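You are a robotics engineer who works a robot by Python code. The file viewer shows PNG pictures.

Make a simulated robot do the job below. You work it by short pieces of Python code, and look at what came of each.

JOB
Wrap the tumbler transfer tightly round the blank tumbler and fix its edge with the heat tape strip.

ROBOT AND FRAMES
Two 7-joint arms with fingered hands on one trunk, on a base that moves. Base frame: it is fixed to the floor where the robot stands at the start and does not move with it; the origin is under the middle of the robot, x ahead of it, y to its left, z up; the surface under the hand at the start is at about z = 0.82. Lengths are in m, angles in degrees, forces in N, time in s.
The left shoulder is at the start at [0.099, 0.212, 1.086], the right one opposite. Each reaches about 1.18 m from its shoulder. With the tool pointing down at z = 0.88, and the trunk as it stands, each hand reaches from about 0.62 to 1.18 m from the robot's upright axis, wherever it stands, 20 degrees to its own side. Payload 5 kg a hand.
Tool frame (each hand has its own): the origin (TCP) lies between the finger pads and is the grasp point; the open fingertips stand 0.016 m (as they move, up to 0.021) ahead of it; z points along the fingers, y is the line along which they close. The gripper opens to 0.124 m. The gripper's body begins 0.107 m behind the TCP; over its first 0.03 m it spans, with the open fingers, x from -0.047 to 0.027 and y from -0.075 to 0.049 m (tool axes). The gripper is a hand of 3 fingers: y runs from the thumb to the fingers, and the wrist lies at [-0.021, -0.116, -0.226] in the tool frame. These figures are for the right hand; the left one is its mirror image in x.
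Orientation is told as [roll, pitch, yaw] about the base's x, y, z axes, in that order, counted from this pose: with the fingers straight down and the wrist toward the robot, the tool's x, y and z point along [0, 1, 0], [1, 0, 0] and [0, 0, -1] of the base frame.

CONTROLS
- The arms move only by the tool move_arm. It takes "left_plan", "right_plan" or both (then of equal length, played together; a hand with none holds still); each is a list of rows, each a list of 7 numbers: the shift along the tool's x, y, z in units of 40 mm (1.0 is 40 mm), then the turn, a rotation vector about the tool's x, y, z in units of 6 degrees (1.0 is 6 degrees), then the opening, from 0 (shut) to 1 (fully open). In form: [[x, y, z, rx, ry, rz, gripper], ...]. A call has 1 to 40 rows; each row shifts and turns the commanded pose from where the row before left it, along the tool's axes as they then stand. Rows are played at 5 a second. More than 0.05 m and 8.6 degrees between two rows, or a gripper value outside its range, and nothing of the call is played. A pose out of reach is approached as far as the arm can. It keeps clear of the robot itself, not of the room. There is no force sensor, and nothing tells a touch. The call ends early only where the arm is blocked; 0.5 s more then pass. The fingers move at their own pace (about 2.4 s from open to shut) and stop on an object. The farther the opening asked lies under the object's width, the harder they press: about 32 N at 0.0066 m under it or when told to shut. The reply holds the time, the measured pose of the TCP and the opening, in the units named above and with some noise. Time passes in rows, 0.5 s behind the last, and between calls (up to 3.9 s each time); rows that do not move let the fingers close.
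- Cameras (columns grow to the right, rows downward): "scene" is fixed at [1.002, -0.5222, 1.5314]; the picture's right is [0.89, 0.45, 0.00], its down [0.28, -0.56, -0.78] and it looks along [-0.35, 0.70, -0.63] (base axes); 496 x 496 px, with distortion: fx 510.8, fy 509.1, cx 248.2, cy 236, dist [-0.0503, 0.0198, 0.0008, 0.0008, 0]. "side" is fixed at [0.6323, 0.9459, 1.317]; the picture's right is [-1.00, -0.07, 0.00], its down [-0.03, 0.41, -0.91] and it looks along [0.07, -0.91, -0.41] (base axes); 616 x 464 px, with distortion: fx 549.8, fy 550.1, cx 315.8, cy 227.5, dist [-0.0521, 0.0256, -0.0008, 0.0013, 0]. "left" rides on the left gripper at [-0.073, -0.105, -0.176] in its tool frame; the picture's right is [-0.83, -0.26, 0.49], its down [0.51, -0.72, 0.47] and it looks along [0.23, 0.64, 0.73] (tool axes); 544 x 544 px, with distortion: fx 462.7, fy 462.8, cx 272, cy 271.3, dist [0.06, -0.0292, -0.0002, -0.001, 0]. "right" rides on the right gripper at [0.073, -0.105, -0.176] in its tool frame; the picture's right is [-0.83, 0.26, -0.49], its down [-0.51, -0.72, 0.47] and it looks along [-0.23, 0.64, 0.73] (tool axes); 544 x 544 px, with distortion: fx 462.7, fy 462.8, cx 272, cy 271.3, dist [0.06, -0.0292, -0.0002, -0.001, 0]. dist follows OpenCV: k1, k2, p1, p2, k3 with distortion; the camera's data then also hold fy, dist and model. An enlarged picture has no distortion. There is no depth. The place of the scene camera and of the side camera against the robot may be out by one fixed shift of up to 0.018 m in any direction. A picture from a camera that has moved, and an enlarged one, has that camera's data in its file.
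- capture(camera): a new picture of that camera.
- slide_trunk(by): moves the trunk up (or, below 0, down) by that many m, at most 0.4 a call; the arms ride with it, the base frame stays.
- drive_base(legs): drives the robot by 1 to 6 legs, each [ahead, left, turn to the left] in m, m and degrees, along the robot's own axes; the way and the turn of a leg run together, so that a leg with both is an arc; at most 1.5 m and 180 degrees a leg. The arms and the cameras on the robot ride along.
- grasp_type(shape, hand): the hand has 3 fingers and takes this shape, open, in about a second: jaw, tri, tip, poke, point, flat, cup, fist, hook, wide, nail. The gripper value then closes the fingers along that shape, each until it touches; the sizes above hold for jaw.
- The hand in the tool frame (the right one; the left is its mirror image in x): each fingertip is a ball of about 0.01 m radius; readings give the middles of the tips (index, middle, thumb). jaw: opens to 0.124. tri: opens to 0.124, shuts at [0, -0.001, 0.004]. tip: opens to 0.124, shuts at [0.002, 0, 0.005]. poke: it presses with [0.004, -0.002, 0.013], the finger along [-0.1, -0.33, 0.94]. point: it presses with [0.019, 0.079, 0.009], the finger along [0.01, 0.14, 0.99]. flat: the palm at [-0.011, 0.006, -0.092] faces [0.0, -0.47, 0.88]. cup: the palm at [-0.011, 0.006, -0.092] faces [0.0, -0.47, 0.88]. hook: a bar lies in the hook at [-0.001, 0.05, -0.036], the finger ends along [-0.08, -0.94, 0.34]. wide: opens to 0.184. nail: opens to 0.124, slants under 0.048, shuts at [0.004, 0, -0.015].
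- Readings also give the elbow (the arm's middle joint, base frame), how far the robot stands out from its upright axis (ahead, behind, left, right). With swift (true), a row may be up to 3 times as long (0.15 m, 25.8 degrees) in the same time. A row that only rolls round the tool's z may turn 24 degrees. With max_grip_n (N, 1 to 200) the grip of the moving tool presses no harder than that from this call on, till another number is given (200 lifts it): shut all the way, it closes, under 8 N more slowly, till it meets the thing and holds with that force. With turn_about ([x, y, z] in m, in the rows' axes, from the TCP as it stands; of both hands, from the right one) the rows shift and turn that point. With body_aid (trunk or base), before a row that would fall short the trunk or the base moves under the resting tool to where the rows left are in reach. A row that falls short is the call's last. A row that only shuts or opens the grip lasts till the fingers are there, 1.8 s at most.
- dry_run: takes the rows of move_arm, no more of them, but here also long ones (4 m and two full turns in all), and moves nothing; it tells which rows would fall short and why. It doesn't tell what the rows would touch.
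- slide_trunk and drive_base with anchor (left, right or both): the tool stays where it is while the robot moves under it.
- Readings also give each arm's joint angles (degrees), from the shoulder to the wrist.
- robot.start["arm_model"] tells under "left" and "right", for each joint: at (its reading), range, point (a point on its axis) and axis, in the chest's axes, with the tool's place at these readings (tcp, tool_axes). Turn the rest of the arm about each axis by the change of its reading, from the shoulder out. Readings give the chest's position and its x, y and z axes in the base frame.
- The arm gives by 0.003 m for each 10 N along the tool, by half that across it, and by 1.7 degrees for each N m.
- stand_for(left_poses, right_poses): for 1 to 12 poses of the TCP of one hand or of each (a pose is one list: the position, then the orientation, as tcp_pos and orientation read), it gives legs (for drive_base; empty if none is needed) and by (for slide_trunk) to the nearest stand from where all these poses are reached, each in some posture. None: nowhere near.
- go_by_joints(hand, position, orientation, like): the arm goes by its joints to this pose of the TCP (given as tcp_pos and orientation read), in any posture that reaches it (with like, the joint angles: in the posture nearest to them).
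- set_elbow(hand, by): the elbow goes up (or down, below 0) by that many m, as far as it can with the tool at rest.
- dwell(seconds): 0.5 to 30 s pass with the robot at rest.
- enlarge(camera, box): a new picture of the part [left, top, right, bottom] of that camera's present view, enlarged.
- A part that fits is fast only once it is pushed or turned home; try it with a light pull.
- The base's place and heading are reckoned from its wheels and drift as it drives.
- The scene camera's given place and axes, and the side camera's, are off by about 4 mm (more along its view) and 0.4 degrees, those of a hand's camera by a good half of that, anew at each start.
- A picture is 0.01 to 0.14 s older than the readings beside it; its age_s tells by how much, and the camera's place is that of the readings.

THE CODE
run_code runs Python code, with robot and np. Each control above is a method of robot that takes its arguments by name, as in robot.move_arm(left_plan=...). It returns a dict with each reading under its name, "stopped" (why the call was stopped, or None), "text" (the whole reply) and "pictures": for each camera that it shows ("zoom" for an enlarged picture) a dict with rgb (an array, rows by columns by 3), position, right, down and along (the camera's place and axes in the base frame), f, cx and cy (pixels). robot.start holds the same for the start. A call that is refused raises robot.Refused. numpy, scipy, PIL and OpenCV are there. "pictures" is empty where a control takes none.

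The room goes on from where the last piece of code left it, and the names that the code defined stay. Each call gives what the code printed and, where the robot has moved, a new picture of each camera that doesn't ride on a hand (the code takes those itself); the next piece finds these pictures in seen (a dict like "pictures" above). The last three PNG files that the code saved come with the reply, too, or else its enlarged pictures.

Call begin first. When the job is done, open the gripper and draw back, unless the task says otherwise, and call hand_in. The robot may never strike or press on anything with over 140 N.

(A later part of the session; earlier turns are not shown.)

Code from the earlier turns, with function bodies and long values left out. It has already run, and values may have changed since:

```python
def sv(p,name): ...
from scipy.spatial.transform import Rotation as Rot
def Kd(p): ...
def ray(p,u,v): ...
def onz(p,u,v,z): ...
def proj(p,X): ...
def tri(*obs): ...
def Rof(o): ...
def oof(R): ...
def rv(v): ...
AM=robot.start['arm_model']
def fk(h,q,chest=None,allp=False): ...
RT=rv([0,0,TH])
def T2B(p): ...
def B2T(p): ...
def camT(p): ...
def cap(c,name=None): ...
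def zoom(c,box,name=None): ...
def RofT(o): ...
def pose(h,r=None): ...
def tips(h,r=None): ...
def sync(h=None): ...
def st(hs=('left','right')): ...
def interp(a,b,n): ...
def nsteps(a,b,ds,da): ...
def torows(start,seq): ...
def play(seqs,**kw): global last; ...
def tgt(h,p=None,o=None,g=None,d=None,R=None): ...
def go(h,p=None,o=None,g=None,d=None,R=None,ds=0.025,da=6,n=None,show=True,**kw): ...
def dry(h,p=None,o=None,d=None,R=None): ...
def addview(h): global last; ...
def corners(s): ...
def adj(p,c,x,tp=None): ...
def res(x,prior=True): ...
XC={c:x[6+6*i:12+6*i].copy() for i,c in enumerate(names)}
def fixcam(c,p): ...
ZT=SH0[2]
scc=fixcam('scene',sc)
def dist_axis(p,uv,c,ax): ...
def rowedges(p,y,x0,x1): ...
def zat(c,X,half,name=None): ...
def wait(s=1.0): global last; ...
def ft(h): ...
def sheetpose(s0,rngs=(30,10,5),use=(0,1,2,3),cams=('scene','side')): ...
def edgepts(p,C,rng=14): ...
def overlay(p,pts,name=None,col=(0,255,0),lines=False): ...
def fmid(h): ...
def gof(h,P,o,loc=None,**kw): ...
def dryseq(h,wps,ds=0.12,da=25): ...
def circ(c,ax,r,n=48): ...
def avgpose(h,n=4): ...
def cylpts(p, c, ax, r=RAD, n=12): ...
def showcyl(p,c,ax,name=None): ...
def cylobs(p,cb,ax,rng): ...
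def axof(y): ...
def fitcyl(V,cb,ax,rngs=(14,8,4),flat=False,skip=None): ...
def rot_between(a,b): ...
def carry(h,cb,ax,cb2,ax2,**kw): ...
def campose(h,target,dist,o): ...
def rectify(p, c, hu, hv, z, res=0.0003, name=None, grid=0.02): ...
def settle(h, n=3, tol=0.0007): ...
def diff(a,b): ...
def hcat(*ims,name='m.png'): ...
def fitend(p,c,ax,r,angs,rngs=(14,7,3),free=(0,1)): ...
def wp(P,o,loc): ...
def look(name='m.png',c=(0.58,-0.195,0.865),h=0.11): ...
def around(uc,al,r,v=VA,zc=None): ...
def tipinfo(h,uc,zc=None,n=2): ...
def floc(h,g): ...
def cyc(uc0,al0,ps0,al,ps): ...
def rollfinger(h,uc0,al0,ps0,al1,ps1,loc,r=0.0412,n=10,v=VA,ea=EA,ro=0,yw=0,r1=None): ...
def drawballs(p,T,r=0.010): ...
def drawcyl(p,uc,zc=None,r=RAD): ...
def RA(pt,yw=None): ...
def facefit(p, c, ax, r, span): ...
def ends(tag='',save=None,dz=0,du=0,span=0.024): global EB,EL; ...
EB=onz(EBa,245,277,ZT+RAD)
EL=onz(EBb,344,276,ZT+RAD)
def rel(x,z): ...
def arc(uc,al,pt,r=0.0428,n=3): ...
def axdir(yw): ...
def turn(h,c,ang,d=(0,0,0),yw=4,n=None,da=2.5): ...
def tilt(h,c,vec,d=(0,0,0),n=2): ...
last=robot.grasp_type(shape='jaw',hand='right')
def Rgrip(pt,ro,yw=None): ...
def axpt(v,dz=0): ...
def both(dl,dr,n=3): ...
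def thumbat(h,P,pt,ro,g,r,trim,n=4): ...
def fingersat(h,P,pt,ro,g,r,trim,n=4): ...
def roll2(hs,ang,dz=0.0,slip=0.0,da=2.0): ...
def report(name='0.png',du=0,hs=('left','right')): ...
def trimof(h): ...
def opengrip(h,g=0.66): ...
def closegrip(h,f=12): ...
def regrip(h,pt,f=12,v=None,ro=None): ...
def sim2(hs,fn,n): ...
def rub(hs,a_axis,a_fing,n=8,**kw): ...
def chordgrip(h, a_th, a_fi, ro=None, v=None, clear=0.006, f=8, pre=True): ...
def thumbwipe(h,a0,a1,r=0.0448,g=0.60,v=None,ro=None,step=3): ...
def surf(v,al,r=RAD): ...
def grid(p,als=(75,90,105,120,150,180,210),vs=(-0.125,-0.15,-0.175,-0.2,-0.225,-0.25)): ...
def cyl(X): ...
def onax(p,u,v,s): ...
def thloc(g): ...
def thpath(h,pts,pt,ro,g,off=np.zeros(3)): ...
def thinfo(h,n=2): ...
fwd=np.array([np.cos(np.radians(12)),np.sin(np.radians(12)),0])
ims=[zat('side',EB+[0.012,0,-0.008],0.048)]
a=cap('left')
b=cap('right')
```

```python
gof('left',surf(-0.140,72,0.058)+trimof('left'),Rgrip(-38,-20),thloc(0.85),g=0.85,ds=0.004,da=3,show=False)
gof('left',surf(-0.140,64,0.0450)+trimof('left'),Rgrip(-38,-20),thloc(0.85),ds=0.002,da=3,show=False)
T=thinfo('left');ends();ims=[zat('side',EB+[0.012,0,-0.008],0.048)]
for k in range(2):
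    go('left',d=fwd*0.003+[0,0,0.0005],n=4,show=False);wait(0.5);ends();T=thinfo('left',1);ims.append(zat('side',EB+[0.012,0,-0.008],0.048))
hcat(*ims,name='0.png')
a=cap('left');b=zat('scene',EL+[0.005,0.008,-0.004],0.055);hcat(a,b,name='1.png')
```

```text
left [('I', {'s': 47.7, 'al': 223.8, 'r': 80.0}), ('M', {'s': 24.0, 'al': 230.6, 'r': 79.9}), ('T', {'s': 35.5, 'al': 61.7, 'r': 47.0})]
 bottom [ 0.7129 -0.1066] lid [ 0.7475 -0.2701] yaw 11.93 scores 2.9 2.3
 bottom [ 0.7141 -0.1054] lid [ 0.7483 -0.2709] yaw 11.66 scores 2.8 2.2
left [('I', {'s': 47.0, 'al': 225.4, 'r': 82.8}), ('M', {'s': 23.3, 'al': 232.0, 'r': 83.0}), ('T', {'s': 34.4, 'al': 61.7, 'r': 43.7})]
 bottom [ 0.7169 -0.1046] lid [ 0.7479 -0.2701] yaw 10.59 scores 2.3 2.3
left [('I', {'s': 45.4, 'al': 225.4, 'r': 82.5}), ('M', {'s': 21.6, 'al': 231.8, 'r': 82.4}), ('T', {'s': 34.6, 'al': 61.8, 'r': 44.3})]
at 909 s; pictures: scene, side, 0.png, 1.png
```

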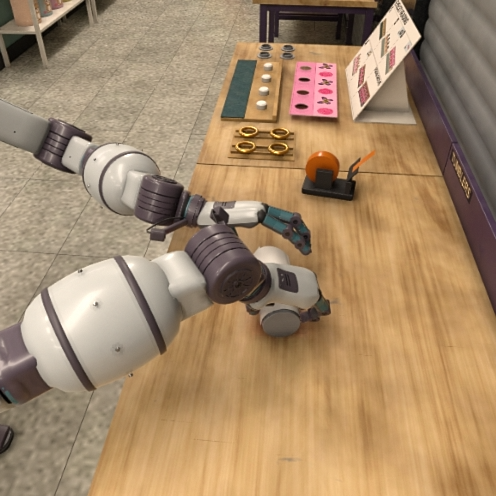

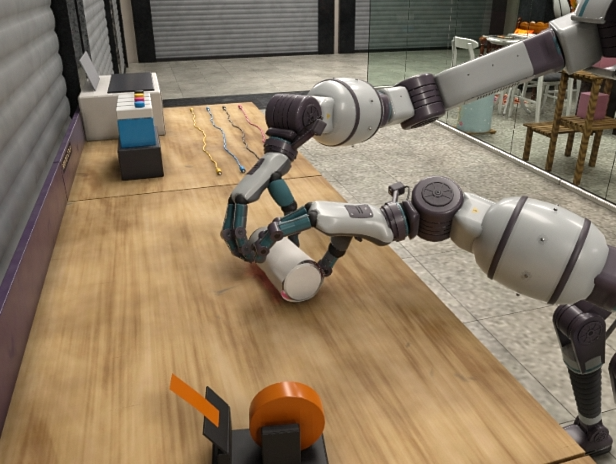

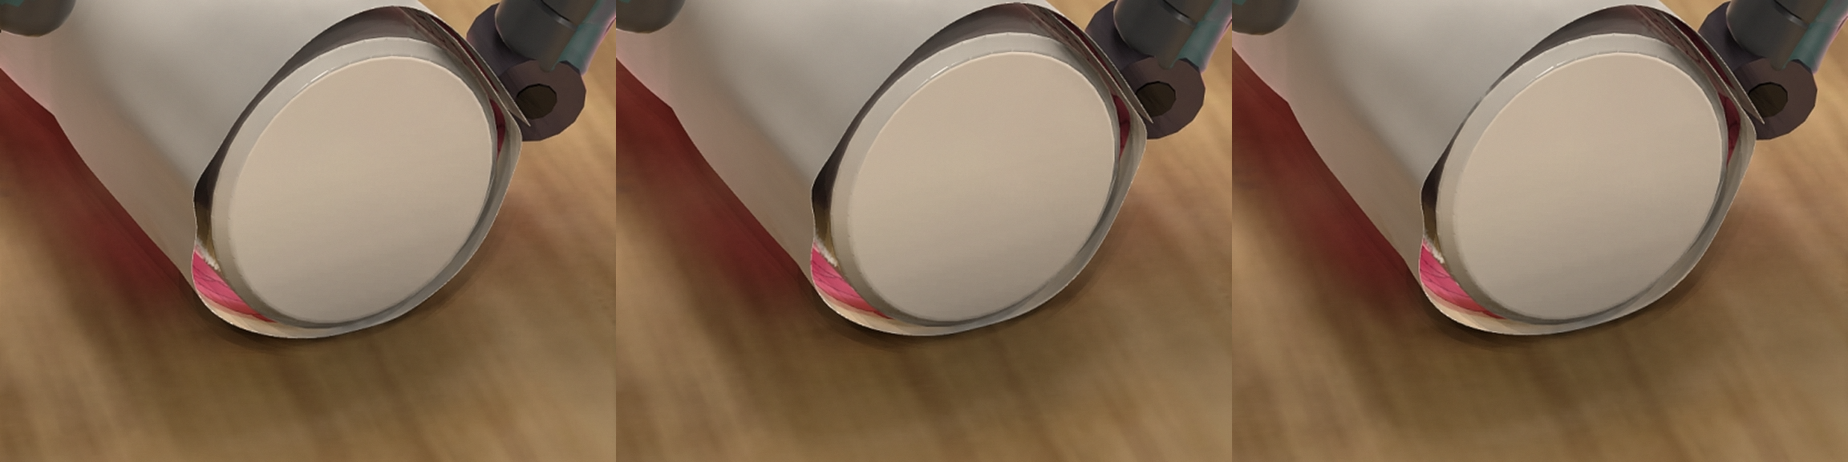

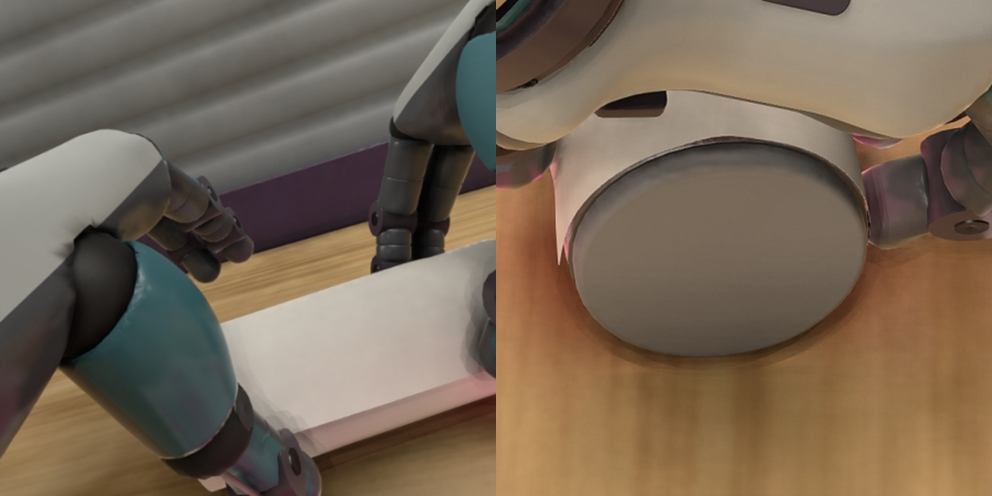

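```python
ims=[]
for k in range(2):
    go('left',d=fwd*0.003+[0,0,0.0003],n=4,show=False);wait(0.5);ends();T=thinfo('left',1);ims.append(zat('side',EB+[0.012,0,-0.008],0.048))
b=zat('scene',EL+[0.005,0.008,-0.004],0.055)
hcat(*ims,b,name='0.png')
T=thinfo('right',1)
```

```text
bottom [ 0.7197 -0.107 ] lid [ 0.7479 -0.2701] yaw 9.79 scores 2.2 2.3
left [('I', {'s': 40.9, 'al': 225.5, 'r': 84.4}), ('M', {'s': 17.1, 'al': 231.6, 'r': 84.0}), ('T', {'s': 31.5, 'al': 63.1, 'r': 41.3})]
 bottom [ 0.7217 -0.1082] lid [ 0.7475 -0.2697] yaw 9.06 scores 1.8 2.2
left [('I', {'s': 40.1, 'al': 226.3, 'r': 86.1}), ('M', {'s': 16.2, 'al': 232.2, 'r': 85.6}), ('T', {'s': 32.2, 'al': 63.2, 'r': 41.5})]
right [('I', {'s': 119.3, 'al': 271.3, 'r': 43.6}), ('M', {'s': 141.8, 'al': 283.0, 'r': 42.4}), ('T', {'s': 125.3, 'al': 95.4, 'r': 43.3})]
at 914 s; pictures: scene, side, 0.png
```

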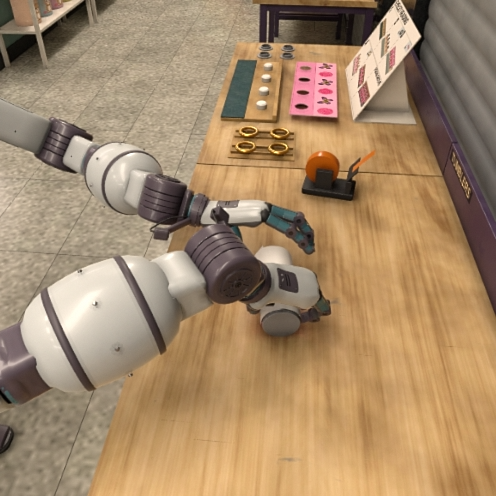

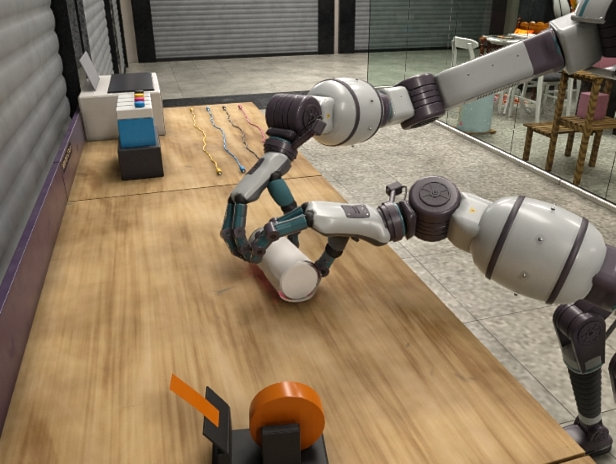

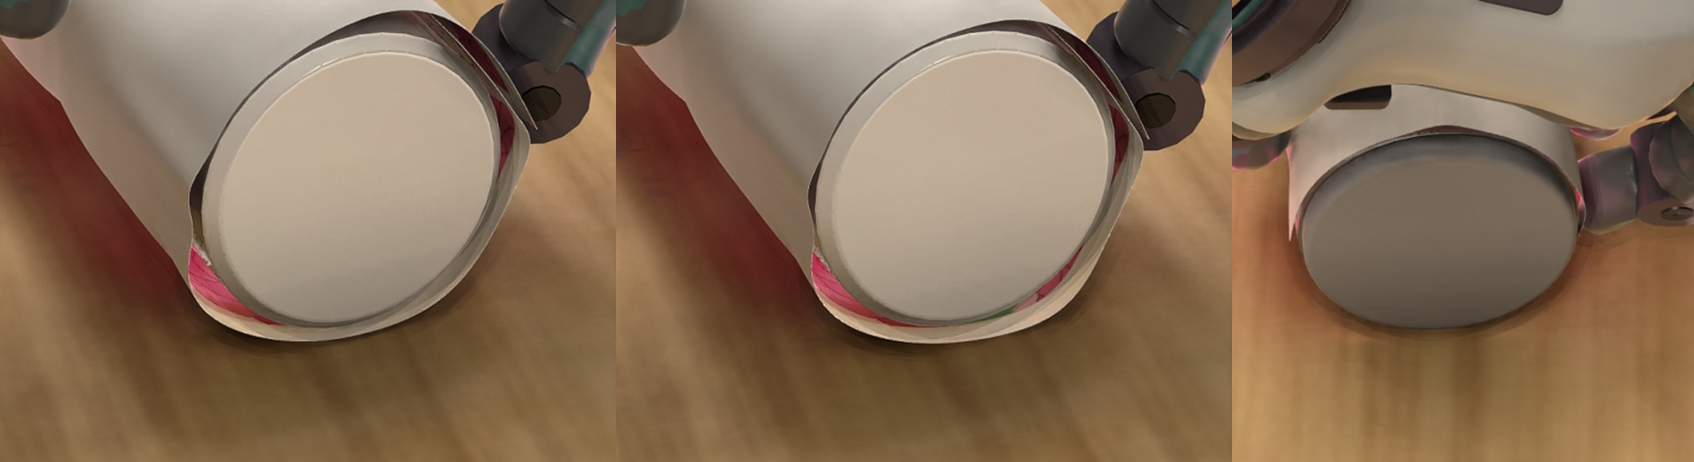

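```python
ft('right');st(['right'])
ims=[]
for f in (12,7):
    go('right',g=0.47,max_grip_n=f,show=False);wait(1.5);ft('right');ends();T=thinfo('right',1);ims.append(zat('side',EB+[0.012,0,-0.008],0.048))
b=zat('scene',EL+[0.005,0.008,-0.004],0.055)
hcat(*ims,b,name='0.png');st(['right'])
```

```text
right jaw 0.0642 [[0.0082, 0.0439, 0.0052], [-0.0159, 0.042, 0.0048], [0.0031, -0.043, 0.0047]]
right p [ 0.7422 -0.236   0.859 ] o [22.1  4.3  9.8] gap 0.0642 err mm [-3.5 -0.1 -1.3] deg [ 0.   0.3 -0.4] q [91.9, 24.5, -58.5, 69.1, -117.2, 59.4, -147.3]
right jaw 0.0653 [[0.0082, 0.0439, 0.0052], [-0.0159, 0.042, 0.0048], [0.0031, -0.043, 0.0047]]
 bottom [ 0.7233 -0.1082] lid [ 0.7471 -0.2697] yaw 8.36 scores 1.8 2.2
right [('I', {'s': 118.5, 'al': 271.6, 'r': 43.0}), ('M', {'s': 141.0, 'al': 283.3, 'r': 42.2}), ('T', {'s': 125.9, 'al': 95.1, 'r': 43.8})]
right jaw 0.0665 [[0.0078, 0.0451, 0.0055], [-0.0159, 0.042, 0.0048], [0.0027, -0.043, 0.0047]]
 bottom [ 0.7253 -0.107 ] lid [ 0.7463 -0.2701] yaw 7.32 scores 1.9 2.3
right [('I', {'s': 118.6, 'al': 272.5, 'r': 44.0}), ('M', {'s': 140.9, 'al': 283.5, 'r': 42.5}), ('T', {'s': 127.9, 'al': 94.6, 'r': 43.8})]
right p [ 0.7415 -0.2361  0.8586] o [22.2  4.3 10.1] gap 0.0665 err mm [-4.2 -0.2 -1.7] deg [ 0.1  0.3 -0.1] q [91.9, 24.5, -58.5, 69.0, -117.0, 59.5, -147.7]
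at 919 s; pictures: scene, side, 0.png
```

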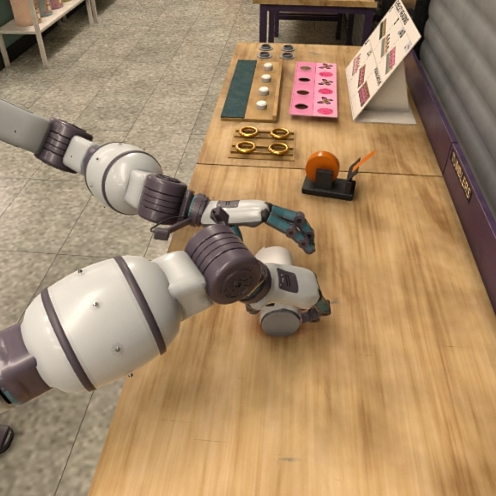

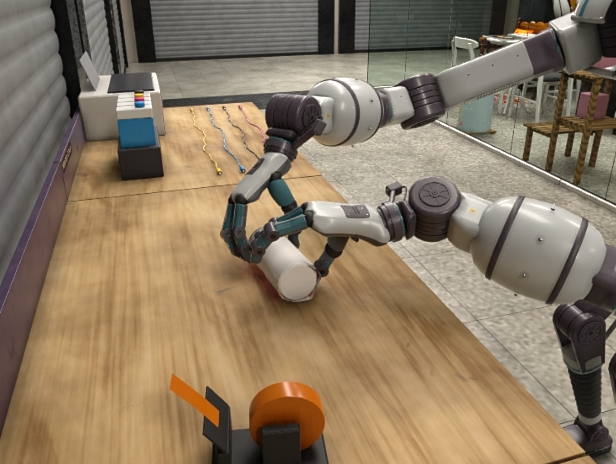

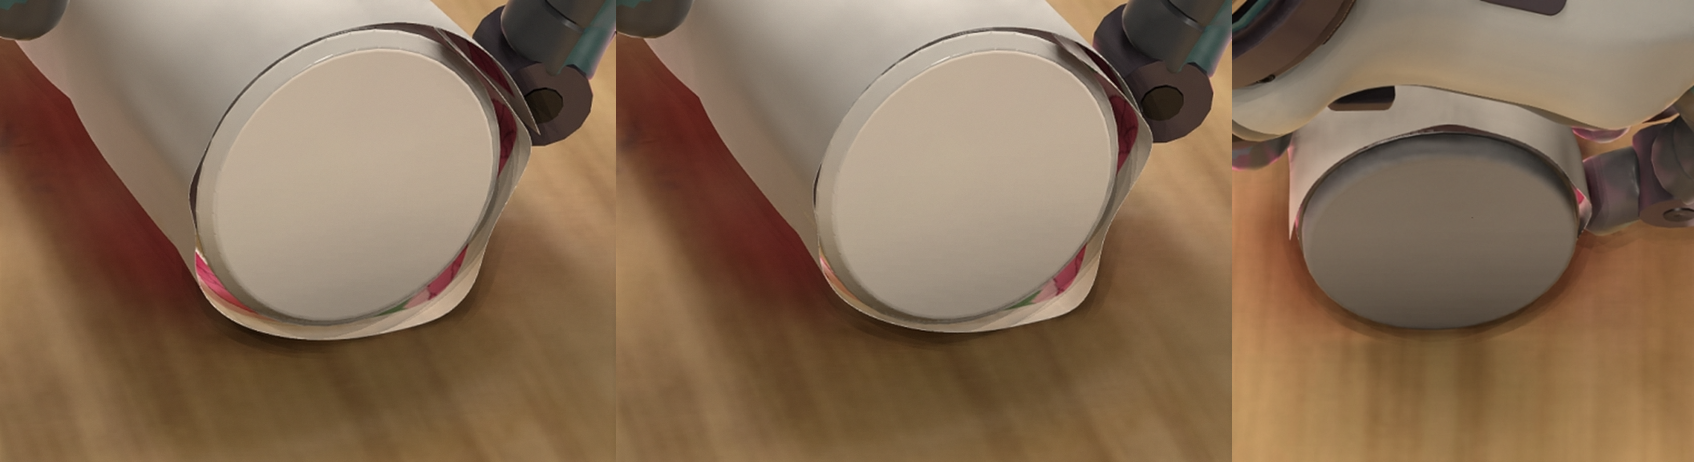

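```python
go('right',g=0.47,max_grip_n=10,show=False)
ims=[]
go('left',d=-fwd*0.0035+[0,0,0.003],n=4,show=False);wait(0.5);ends();T=thinfo('left',1);ims.append(zat('side',EB+[0.012,0,-0.008],0.048))
go('left',d=-fwd*0.008+[0,0,0.001],n=4,show=False);wait(1.0);ends();T=thinfo('left',1);ims.append(zat('side',EB+[0.012,0,-0.008],0.048))
b=zat('scene',EL+[0.005,0.008,-0.004],0.055)
hcat(*ims,b,name='0.png');ft('right')
```

```text
bottom [ 0.7233 -0.1062] lid [ 0.7455 -0.2693] yaw 7.73 scores 2.7 2.6
left [('I', {'s': 40.2, 'al': 223.3, 'r': 85.1}), ('M', {'s': 16.1, 'al': 229.0, 'r': 83.7}), ('T', {'s': 34.4, 'al': 65.9, 'r': 42.6})]
 bottom [ 0.7213 -0.1038] lid [ 0.7455 -0.2689] yaw 8.32 scores 3.0 2.6
left [('I', {'s': 43.0, 'al': 218.9, 'r': 82.8}), ('M', {'s': 19.0, 'al': 224.8, 'r': 80.9}), ('T', {'s': 36.7, 'al': 73.1, 'r': 48.5})]
right jaw 0.0659 [[0.0083, 0.044, 0.0046], [-0.0159, 0.042, 0.0048], [0.0013, -0.0445, 0.0037]]
at 925 s; pictures: scene, side, 0.png
```

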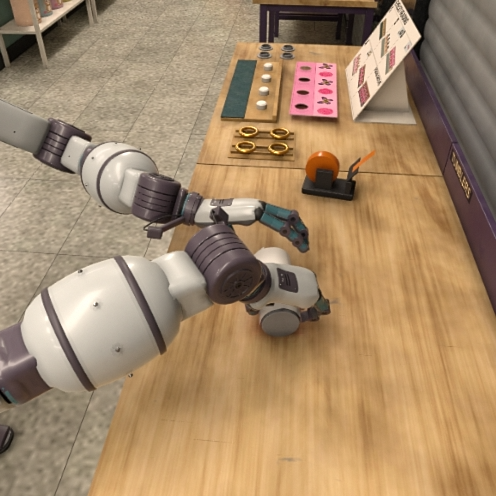

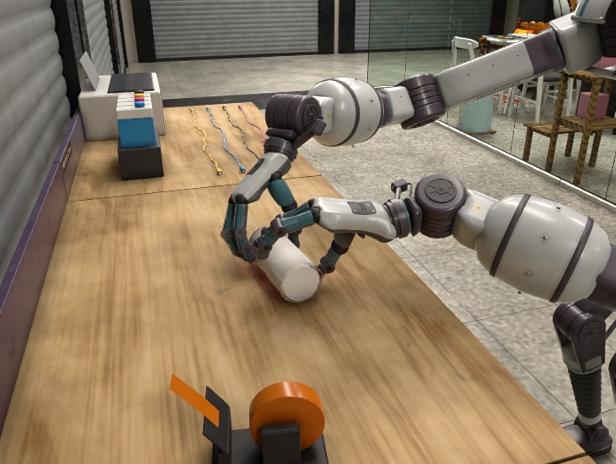

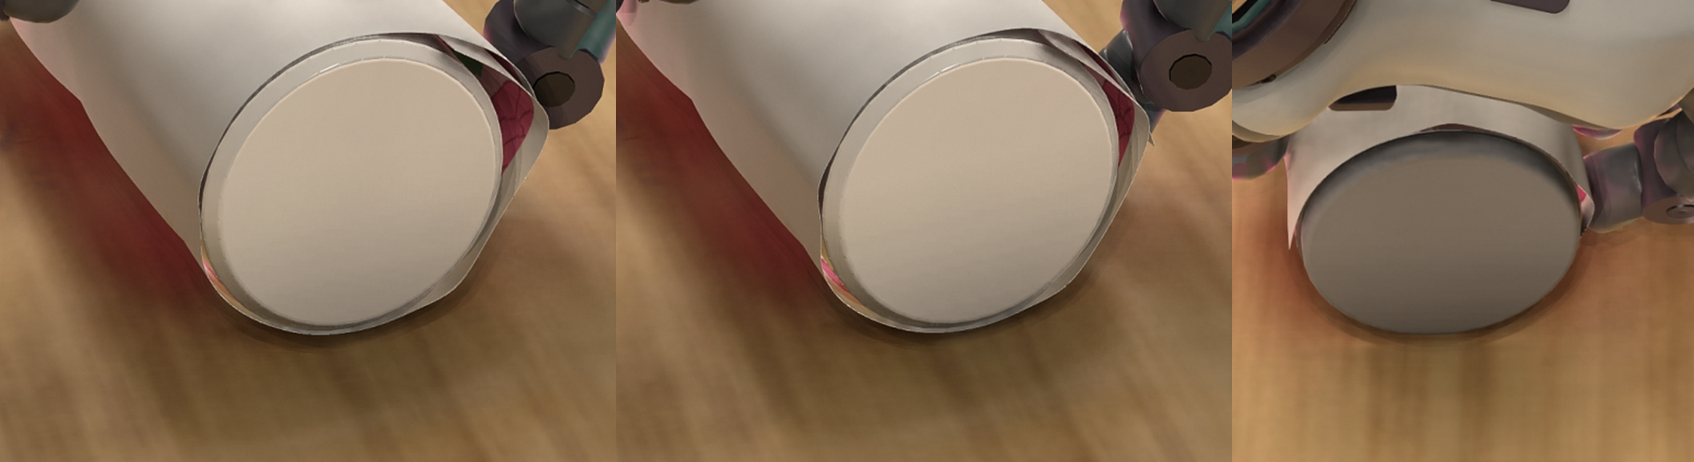

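```python
go('right',g=0.47,max_grip_n=18,show=False);wait(0.5);ends();YT=8.6
gof('left',surf(-0.136,80,0.060)+trimof('left'),Rgrip(-25,-20),thloc(0.85),ds=0.004,da=3,show=False)
gof('left',surf(-0.136,104,0.058)+trimof('left'),Rgrip(12,-20),thloc(0.74),g=0.74,ds=0.004,da=3,show=False)
ims=[zat('side',EB+[0.012,0,-0.008],0.048)]
go('left',g=0.70,show=False)
chordgrip('left',104,282,pre=False,f=8,v=-0.136,ro=-20)
ends();T=thinfo('left',1);ims.append(zat('side',EB+[0.012,0,-0.008],0.048))
b=zat('scene',EL+[0.005,0.008,-0.004],0.055)
hcat(*ims,b,name='0.png');ft('right')
```

```text
bottom [ 0.7201 -0.1038] lid [ 0.7455 -0.2689] yaw 8.73 scores 2.8 2.5
left centring err mm [ 0.5791  0.0876 -0.843 ]
left jaw 0.0659 [[-0.0083, 0.0434, 0.005], [0.0167, 0.0426, 0.0055], [0.0001, -0.0445, 0.0036]]
 bottom [ 0.7193 -0.1034] lid [ 0.7459 -0.2689] yaw 9.11 scores 3.1 2.8
left [('I', {'s': 41.6, 'al': 277.1, 'r': 43.7}), ('M', {'s': 18.2, 'al': 288.8, 'r': 43.3}), ('T', {'s': 31.5, 'al': 105.3, 'r': 45.3})]
right jaw 0.0652 [[0.0088, 0.0438, 0.0051], [-0.0162, 0.0425, 0.005], [0.0, -0.044, 0.0038]]
at 938 s; pictures: scene, side, 0.png
```

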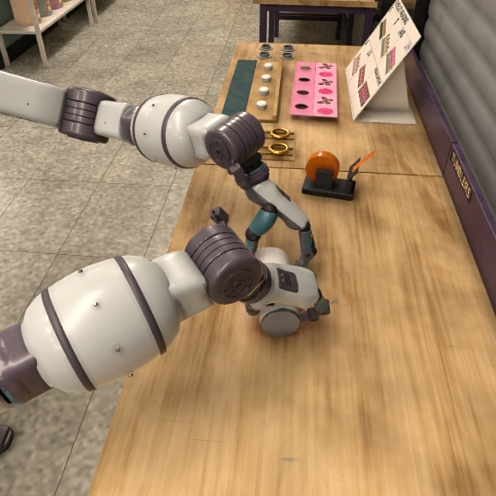

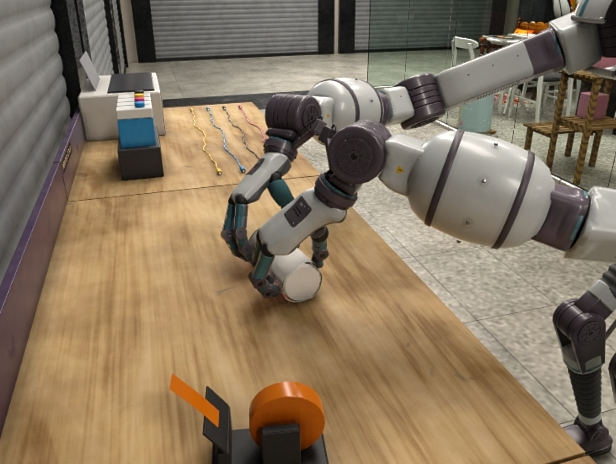

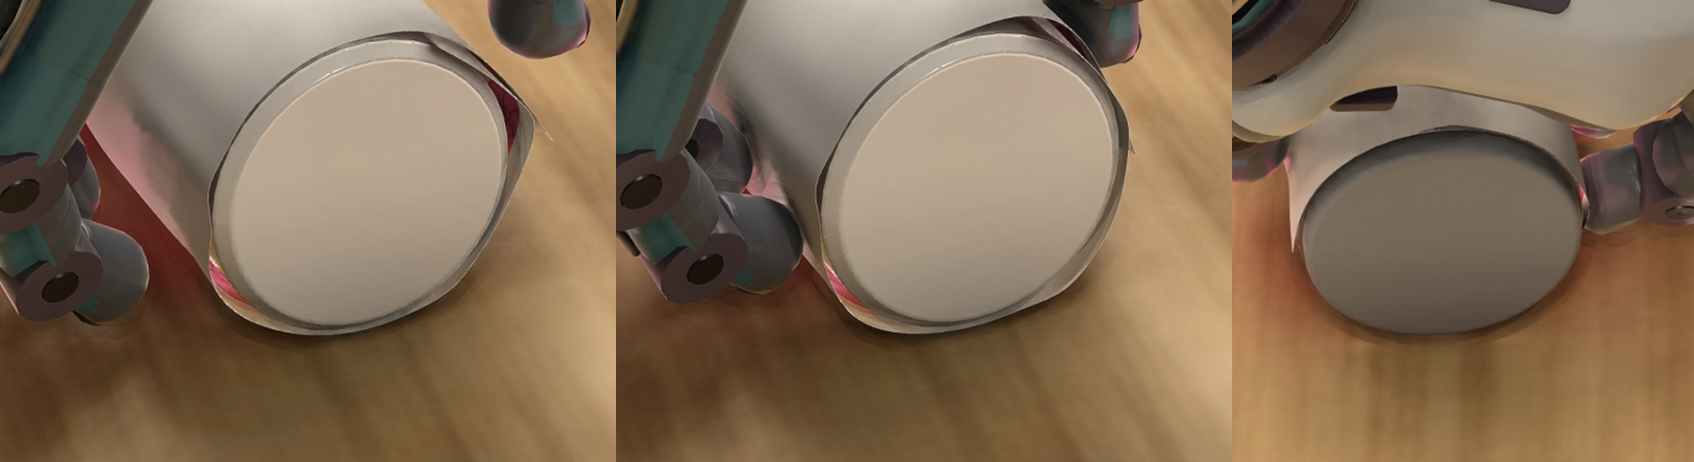

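```python
opengrip('left',0.70)
go('left',g=0.8,d=[0,0.005,0.02],n=3,show=False)
wait(1.0);ends();ims=[zat('side',EB+[0.012,0,-0.008],0.048)]
b=zat('scene',EL+[0.005,0.008,-0.004],0.055)
hcat(*ims,b,name='0.png');T=thinfo('right',1)
a=cap('left');b=cap('right');hcat(grid(a),grid(b),name='1.png')
```

```text
bottom [ 0.7177 -0.1046] lid [ 0.7459 -0.2689] yaw 9.72 scores 3.1 2.8
right [('I', {'s': 121.8, 'al': 271.3, 'r': 44.0}), ('M', {'s': 145.0, 'al': 283.6, 'r': 43.5}), ('T', {'s': 131.7, 'al': 95.0, 'r': 43.7})]
at 945 s; pictures: scene, side, 0.png, 1.png
```

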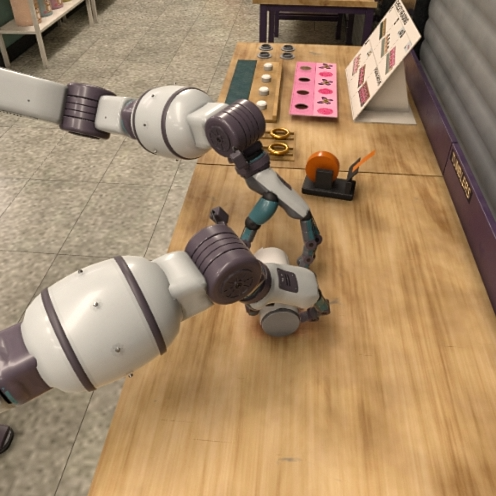

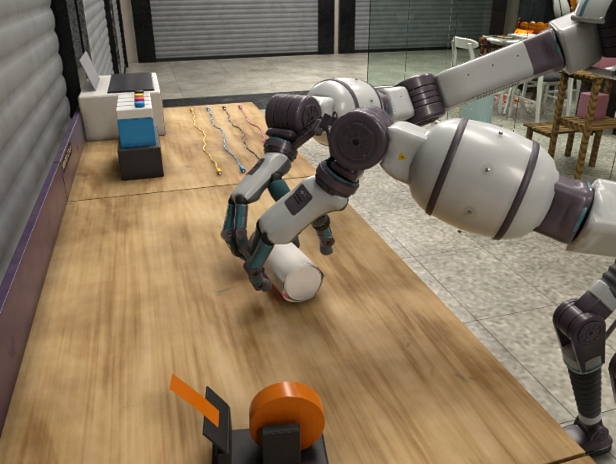

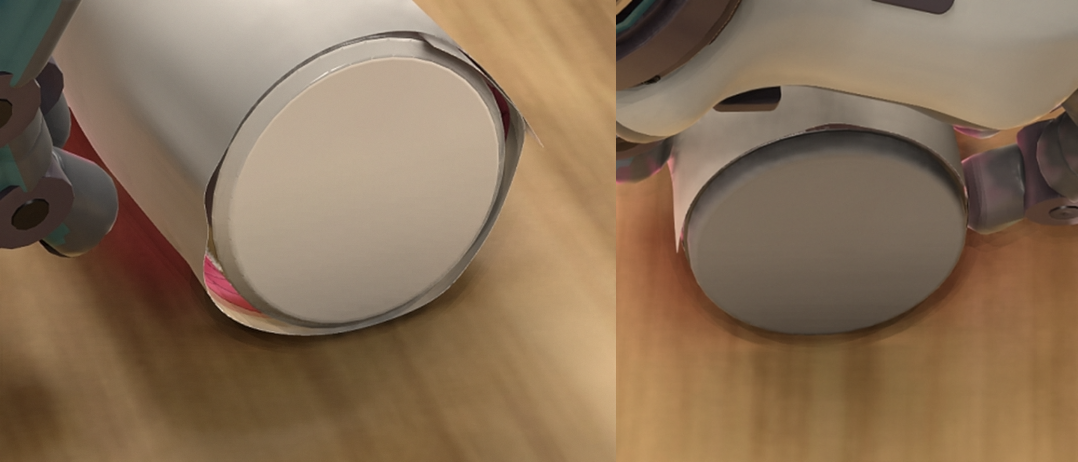

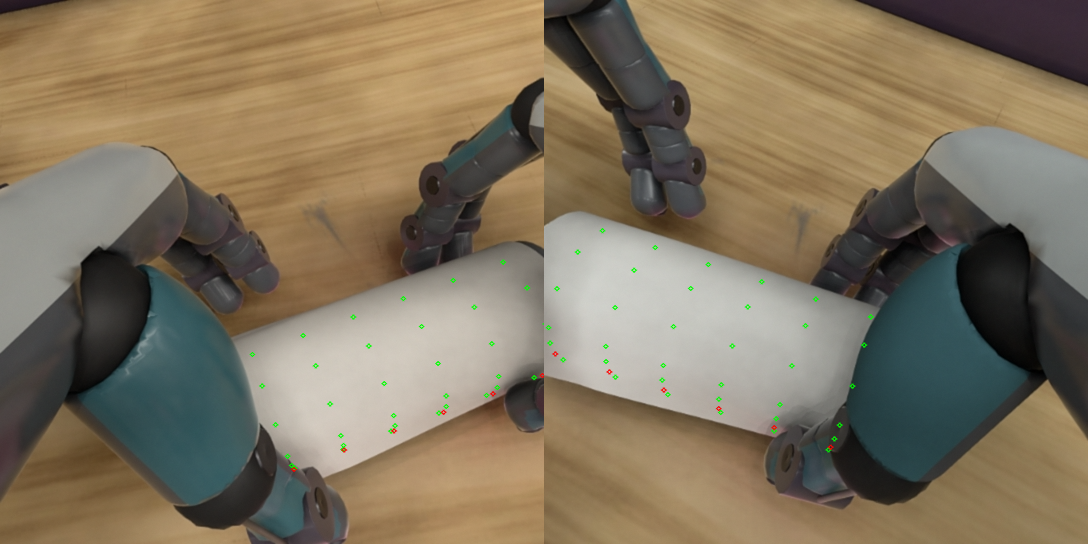

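```python
go('left',d=[0,0.02,0.07],n=5,show=False)
print(last['text'])
```

```text
clock: 950.4
left_tcp_pos: [0.7158, 0.1624, 0.9512]
left_orientation: [-19.8, 12.8, 29.6]
left_finger_gap: 0.0985
left_shape: jaw
left_fingertips: [[-0.009, 0.0591, 0.0051], [0.0159, 0.0594, 0.0042], [-0.0006, -0.06, 0.0043]]
left_joint angles: [93.4, 27.2, -49.6, 77.1, 53.7, -80.4, 53.4]
left_elbow: [0.1982, 0.2977, 1.0445]
right_tcp_pos: [0.7754, 0.05, 0.8589]
right_orientation: [22.1, 4.5, 31.8]
right_finger_gap: 0.065
right_shape: jaw
right_fingertips: [[0.0088, 0.0438, 0.0051], [-0.0162, 0.0425, 0.005], [0.0, -0.044, 0.0038]]
right_joint angles: [91.9, 24.5, -58.4, 68.9, -116.7, 59.5, -148.2]
right_elbow: [0.4735, -0.4385, 1.0267]
left joints allow a turn about the tool's z of: [110.0, -100.0]
trunk travel left (down, up): [-0.409, 0.154]
robot x, y, heading: [-0.1146, -0.2541, 20.7]
stands out: [1.03, 0.268, 0.504, 0.479]
chest position: [-0.0583, -0.2315, 1.2243]
chest axes: [[0.8181, 0.3077, -0.4858], [-0.3521, 0.9359, -0.0001], [0.4546, 0.1712, 0.8741]]
at 950 s; pictures: scene, side
```

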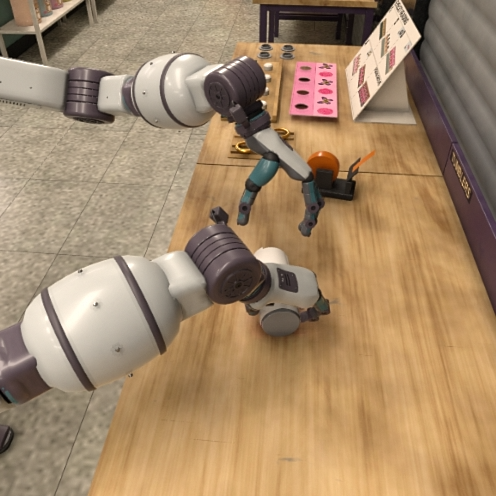

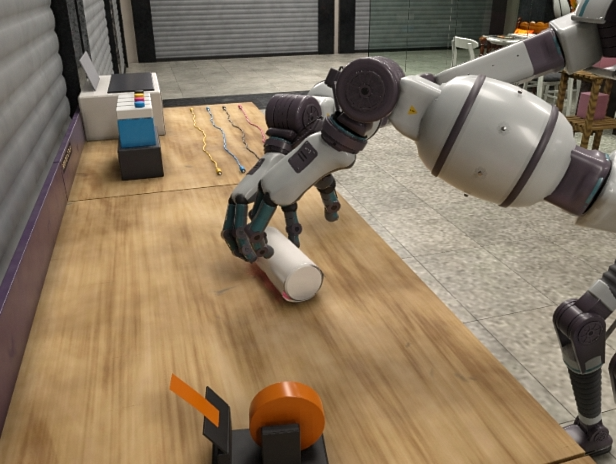

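```python
from scipy.optimize import least_squares
print(AM['left']['range'],AM['right']['range'])
def chest_at(du,dv,dth=0):
    cp=np.array(last['chest position']);cR=np.array(last['chest axes']).T
    b=np.array(list(last['robot x, y, heading'][:2])+[0]);Rz=rv([0,0,dth])
    return b+T2B([du,dv,0])+Rz@(cp-b),Rz@cR
def ik(h,p,R,q0,chest,w=0.002):
    rg=np.array(AM[h]['range'],float);pb=T2B(p);Rb=RT@R;mid=rg.mean(1);hw=(rg[:,1]-rg[:,0])/2
    def f(q):
        pp,RR=fk(h,q,chest)
        return np.r_[(pp-pb)*100,Rot.from_matrix(RR@Rb.T).as_rotvec()*20,w*(q-q0)*0.3,0.05*((q-mid)/hw)**5]
    s=least_squares(f,np.clip(q0,rg[:,0]+.5,rg[:,1]-.5),bounds=(rg[:,0],rg[:,1]));r=f(s.x)
    return s.x,np.linalg.norm(r[:3])*10,np.degrees(np.linalg.norm(r[3:6])/20),np.min(np.minimum(s.x-rg[:,0],rg[:,1]-s.x))
TS=np.array([0.898,0.196,0.889]);TF=np.array([0.9406,0.1875,0.9445]);TD=(TF-TS)/np.linalg.norm(TF-TS)
qL=np.array(last['left_joint angles']);qR=np.array(last['right_joint angles'])
for du,dv in ((0.15,0.1),(0.22,0.15),(0.22,0.08),(0.28,0.12)):
    ch=chest_at(du,dv);print('shift',du,dv)
    q,e,a,m=ik('right',axpt(-0.236),Rgrip(18,22),qR,ch);print('  right',np.round(q),round(e,1),round(a,1),'margin',round(m))
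    for ro in (-25,-40,-55):
        q,e,a,m=ik('left',TF-TD*0.008,Rgrip(38,ro,-10),qL,ch);q2,e2,a2,m2=ik('left',surf(-0.185,150,0.05),Rgrip(15,ro),qL,ch)
        print('  left',ro,np.round(q),round(e,1),round(a,1),'margin',round(m),'| place',np.round(q2),round(e2,1),round(a2,1),round(m2))
for px in ((440,170),(470,260),(495,340)): print(onz(scc,*px,ZT))
```

```text
[[-66.0, 170.0], [-23.0, 147.0], [-147.0, 147.0], [2.0, 144.0], [-164.0, 164.0], [-115.0, 115.0], [-172.0, 172.0]] [[-66.0, 170.0], [-23.0, 147.0], [-147.0, 147.0], [2.0, 144.0], [-164.0, 164.0], [-115.0, 115.0], [-172.0, 172.0]]
shift 0.15 0.1
  right [  90.   43.  -63.   91. -107.   69. -137.] 0.0 0.0 margin 35
  left -25 [112.  14. -29.   9.  49. -89.  -1.] 18.6 6.7 margin 7 | place [ 85.  24. -57. 102.  45. -84.  82.] 0.0 0.0 31
  left -40 [111.  17. -38.   9.  70. -88.   6.] 18.1 6.6 margin 7 | place [ 74.  25. -48. 105.  42. -74.  83.] 0.0 0.0 39
  left -55 [108.  19. -30.   9.  76. -88.  12.] 15.2 5.5 margin 7 | place [ 64.  24. -39. 107.  41. -63.  84.] 0.0 0.0 37
shift 0.22 0.15
  right [  85.   53.  -61.  103. -106.   68. -136.] 0.0 0.0 margin 36
  left -25 [105.  24. -53.  38.  77. -96.  16.] 0.0 0.0 margin 19 | place [ 84.  21. -61. 109.  42. -88.  91.] 0.0 0.0 27
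  left -40 [100.  26. -45.  39.  82. -94.  23.] 0.0 0.0 margin 21 | place [ 72.  22. -51. 113.  36. -79.  91.] 0.0 0.0 31
  left -55 [ 94.  28. -36.  43.  87. -91.  30.] 0.0 0.0 margin 24 | place [ 60.  20. -41. 115.  32. -68.  90.] 0.0 0.0 29
shift 0.22 0.08
  right [  87.   47.  -63.  104. -110.   70. -129.] 0.0 0.0 margin 40
  left -25 [106.  25. -51.  31.  75. -97.   8.] 0.0 0.0 margin 18 | place [ 82.  29. -58. 113.  45. -86.  88.] 0.0 0.0 29
  left -40 [103.  27. -44.  30.  81. -96.  14.] 0.0 0.0 margin 19 | place [ 70.  30. -47. 117.  41. -77.  88.] 0.0 0.0 27
  left -55 [ 97.  29. -36.  33.  87. -94.  22.] 0.0 0.0 margin 21 | place [ 57.  27. -37. 118.  38. -66.  87.] 0.0 0.0 26
shift 0.28 0.12
  right [  83.   55.  -62.  113. -109.   68. -127.] 0.0 0.0 margin 31
  left -25 [100.  36. -56.  58.  84. -96.  24.] 0.0 0.0 margin 19 | place [ 82.  27. -63. 119.  42. -90.  96.] 0.0 0.0 25
  left -40 [ 94.  37. -46.  58.  89. -94.  30.] 0.0 0.0 margin 21 | place [ 68.  27. -51. 123.  35. -82.  95.] 0.0 0.0 21
  left -55 [ 87.  38. -36.  60.  93. -90.  36.] 0.0 0.0 margin 25 | place [ 54.  24. -40. 125.  31. -70.  92.] 0.0 0.0 19
[1.1445 0.3274 0.8217]
[ 1.1335 -0.0314  0.8217]
[ 1.1249 -0.2458  0.8217]
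at 950 s; pictures: none, as the robot has not moved
```

```python
print(XC)
go('right',g=0.47,max_grip_n=25,show=False)
go('left',p=[0.62,-0.04,1.02],R=Rgrip(20,-30,-5),g=0.5)
ends();T=thinfo('right',1)
ref_r=cap('right');ref_l=cap('left');hcat(ref_l,ref_r,name='0.png')
pR0=avgpose('right',3);EB0,EL0=EB.copy(),EL.copy()
```

```text
{'left': array([ 0.0007, -0.0001, -0.001 , -0.3888, -0.011 ,  0.3593]), 'right': array([ 0.0007, -0.0023, -0.0001,  0.146 ,  0.0024,  0.0891]), 'scene': array([-0.0023, -0.0075, -0.0054, -0.0149,  0.0676, -0.2692]), 'side': array([-0.002 , -0.0074, -0.0055,  0.1614, -0.1957, -0.3092])}
left p [ 0.6186 -0.0407  1.0178] o [-29.8  19.8  -5.3] gap 0.0656 err mm [-1.4 -0.7 -2.2] deg [ 0.2 -0.2 -0.4] q [89.0, 38.4, -39.9, 88.8, 74.0, -87.8, 45.9]
 bottom [ 0.7153 -0.1062] lid [ 0.7463 -0.2709] yaw 10.64 scores 3.1 2.6
right [('I', {'s': 123.0, 'al': 269.9, 'r': 42.6}), ('M', {'s': 145.3, 'al': 282.8, 'r': 42.2}), ('T', {'s': 130.5, 'al': 95.7, 'r': 44.2})]
at 960 s; pictures: scene, side, 0.png
```

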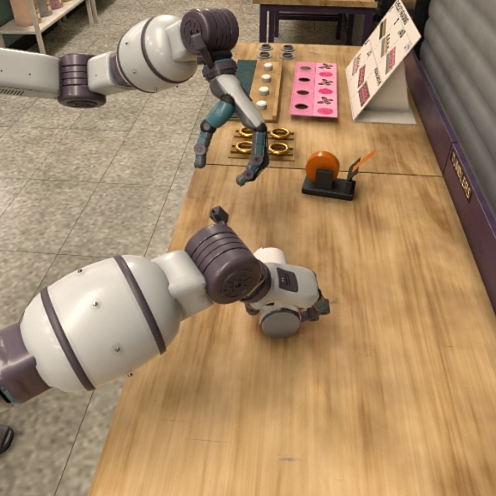

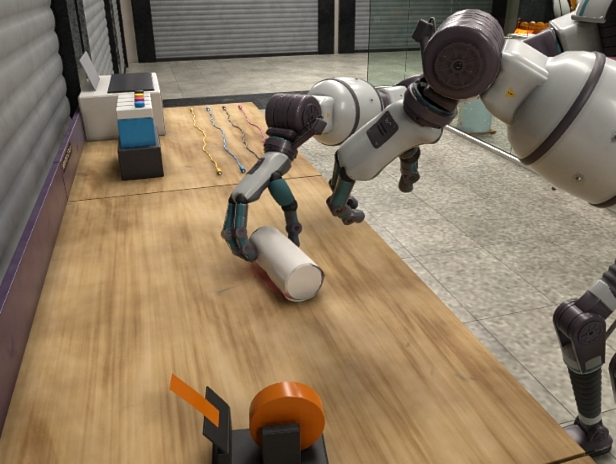

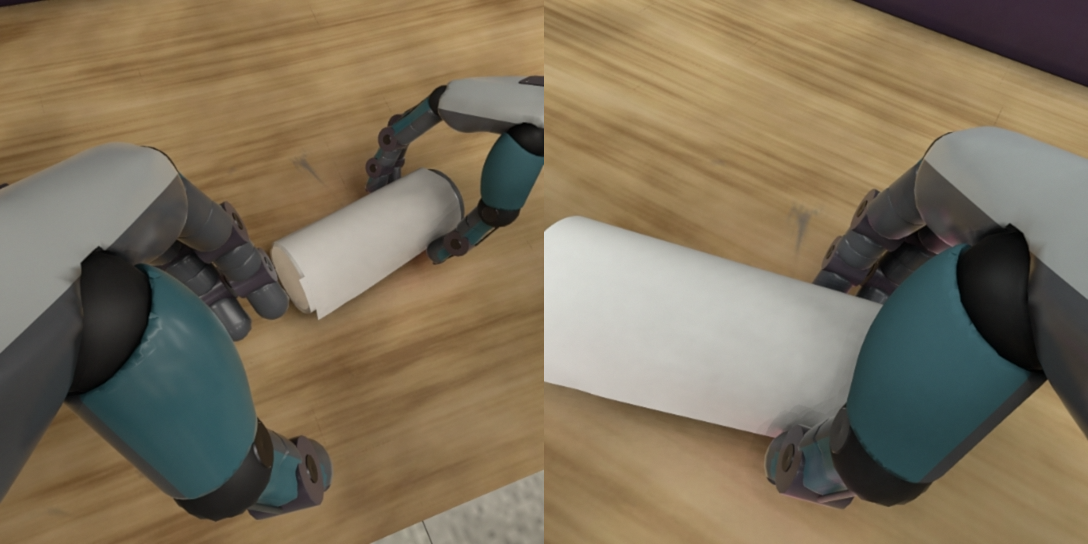

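```python
a0=zat('side',EB+[0.012,0,-0.008],0.048)
last=robot.drive_base(legs=[[0.08,0.04,0]],anchor='right');print(last['stopped'],last['robot x, y, heading']);wait(0.5)
print(pose('right')[0]-pR0[0],np.degrees(Rot.from_matrix(pose('right')[1]@pR0[1].T).as_rotvec()))
ends();a1=zat('side',EB+[0.012,0,-0.008],0.048);b=zat('scene',EL+[0.005,0.008,-0.004],0.055);hcat(a0,a1,b,name='0.png');ft('right')
```

```text
None [-0.0568, -0.1911, 20.6]
[-0.0026 -0.0012  0.0005] [ 0.0617  0.2148 -0.308 ]
 bottom [ 0.7125 -0.107 ] lid [ 0.7439 -0.2713] yaw 10.8 scores 2.9 2.4
right jaw 0.0629 [[0.0085, 0.0424, 0.0046], [-0.0156, 0.0432, 0.0046], [0.0005, -0.0442, 0.004]]
at 964 s; pictures: scene, side, 0.png
```

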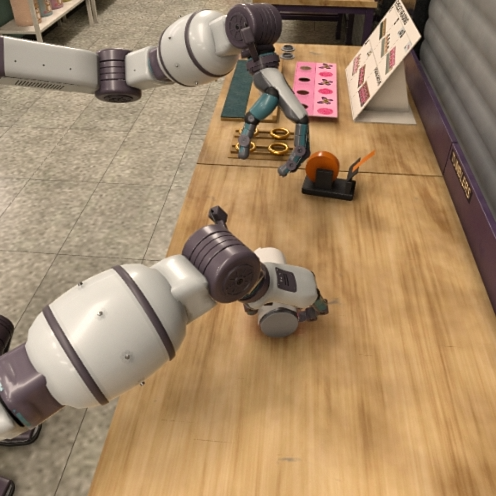

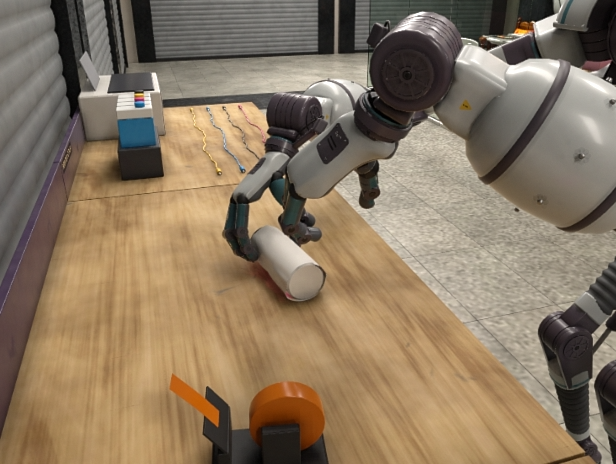

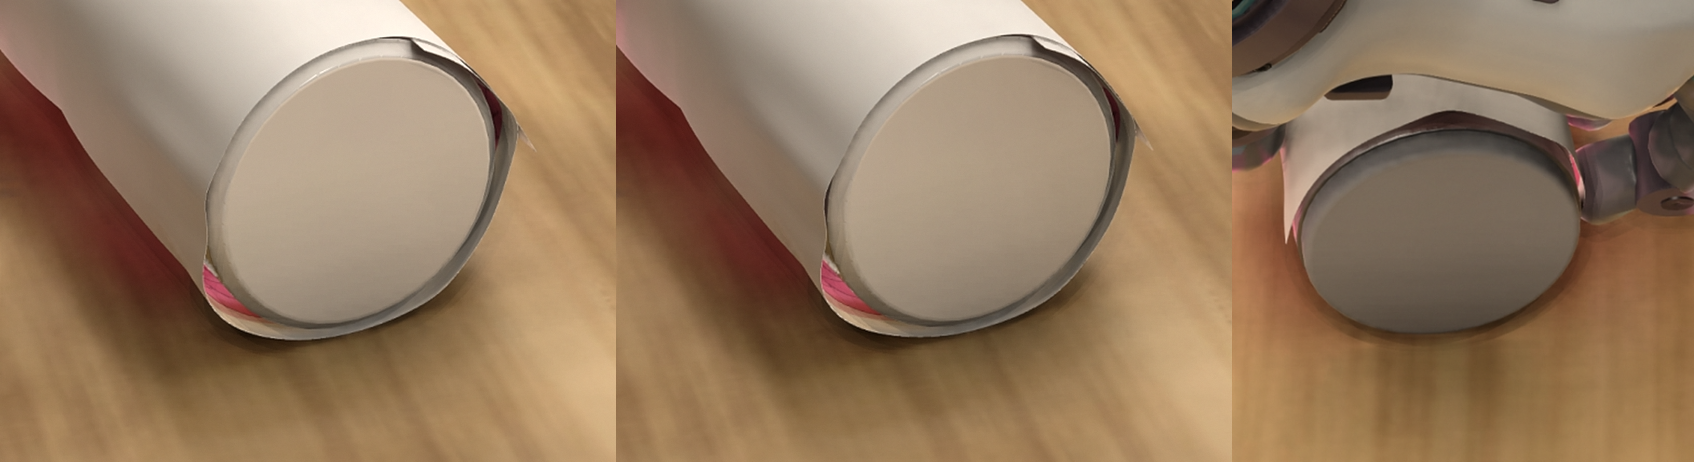

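```python
last=robot.drive_base(legs=[[0.16,0.08,0]],anchor='right');print(last['stopped'],last['robot x, y, heading']);wait(0.5)
print(pose('right')[0]-pR0[0],np.degrees(Rot.from_matrix(pose('right')[1]@pR0[1].T).as_rotvec()))
ends();a1=zat('side',EB+[0.012,0,-0.008],0.048);b=zat('scene',EL+[0.005,0.008,-0.004],0.055);hcat(a1,b,name='0.png');ft('right')
pR1=avgpose('right',3);pL1=avgpose('left',2);st()
new_r=cap('right');new_l=cap('left');hcat(new_l,new_r,name='1.png')
print('hand moved (odometry)',pR1[0]-pR0[0],'tumbler moved',EB-EB0,EL-EL0)
```

```text
None [0.0692, -0.0607, 20.6]
[-0.0025 -0.0018  0.0003] [-0.0182  0.0983 -0.2   ]
 bottom [ 0.7137 -0.105 ] lid [ 0.7459 -0.2705] yaw 10.99 scores 3.1 2.3
right jaw 0.0629 [[0.0085, 0.0424, 0.0046], [-0.0156, 0.0432, 0.0046], [0.0005, -0.0442, 0.004]]
left p [0.8588 0.0754 1.0189] o [-29.9  19.9  -5.3] gap 0.0619 err mm [238.8 115.4  -1.1] deg [ 0.1 -0.1 -0.3] q [89.3, 38.4, -39.9, 88.7, 74.2, -88.1, 45.9]
right p [ 0.7377 -0.2382  0.8596] o [22.2  4.6 10.4] gap 0.0629 err mm [-8.  -2.3 -0.7] deg [0.1 0.6 0.2] q [76.1, 54.7, -54.4, 113.3, -118.6, 59.9, -131.9]
hand moved (odometry) [-0.0025 -0.0018  0.0002] tumbler moved [-0.0016  0.0012  0.    ] [-0.0004  0.0004  0.    ]
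at 975 s; pictures: scene, side, 0.png, 1.png
```

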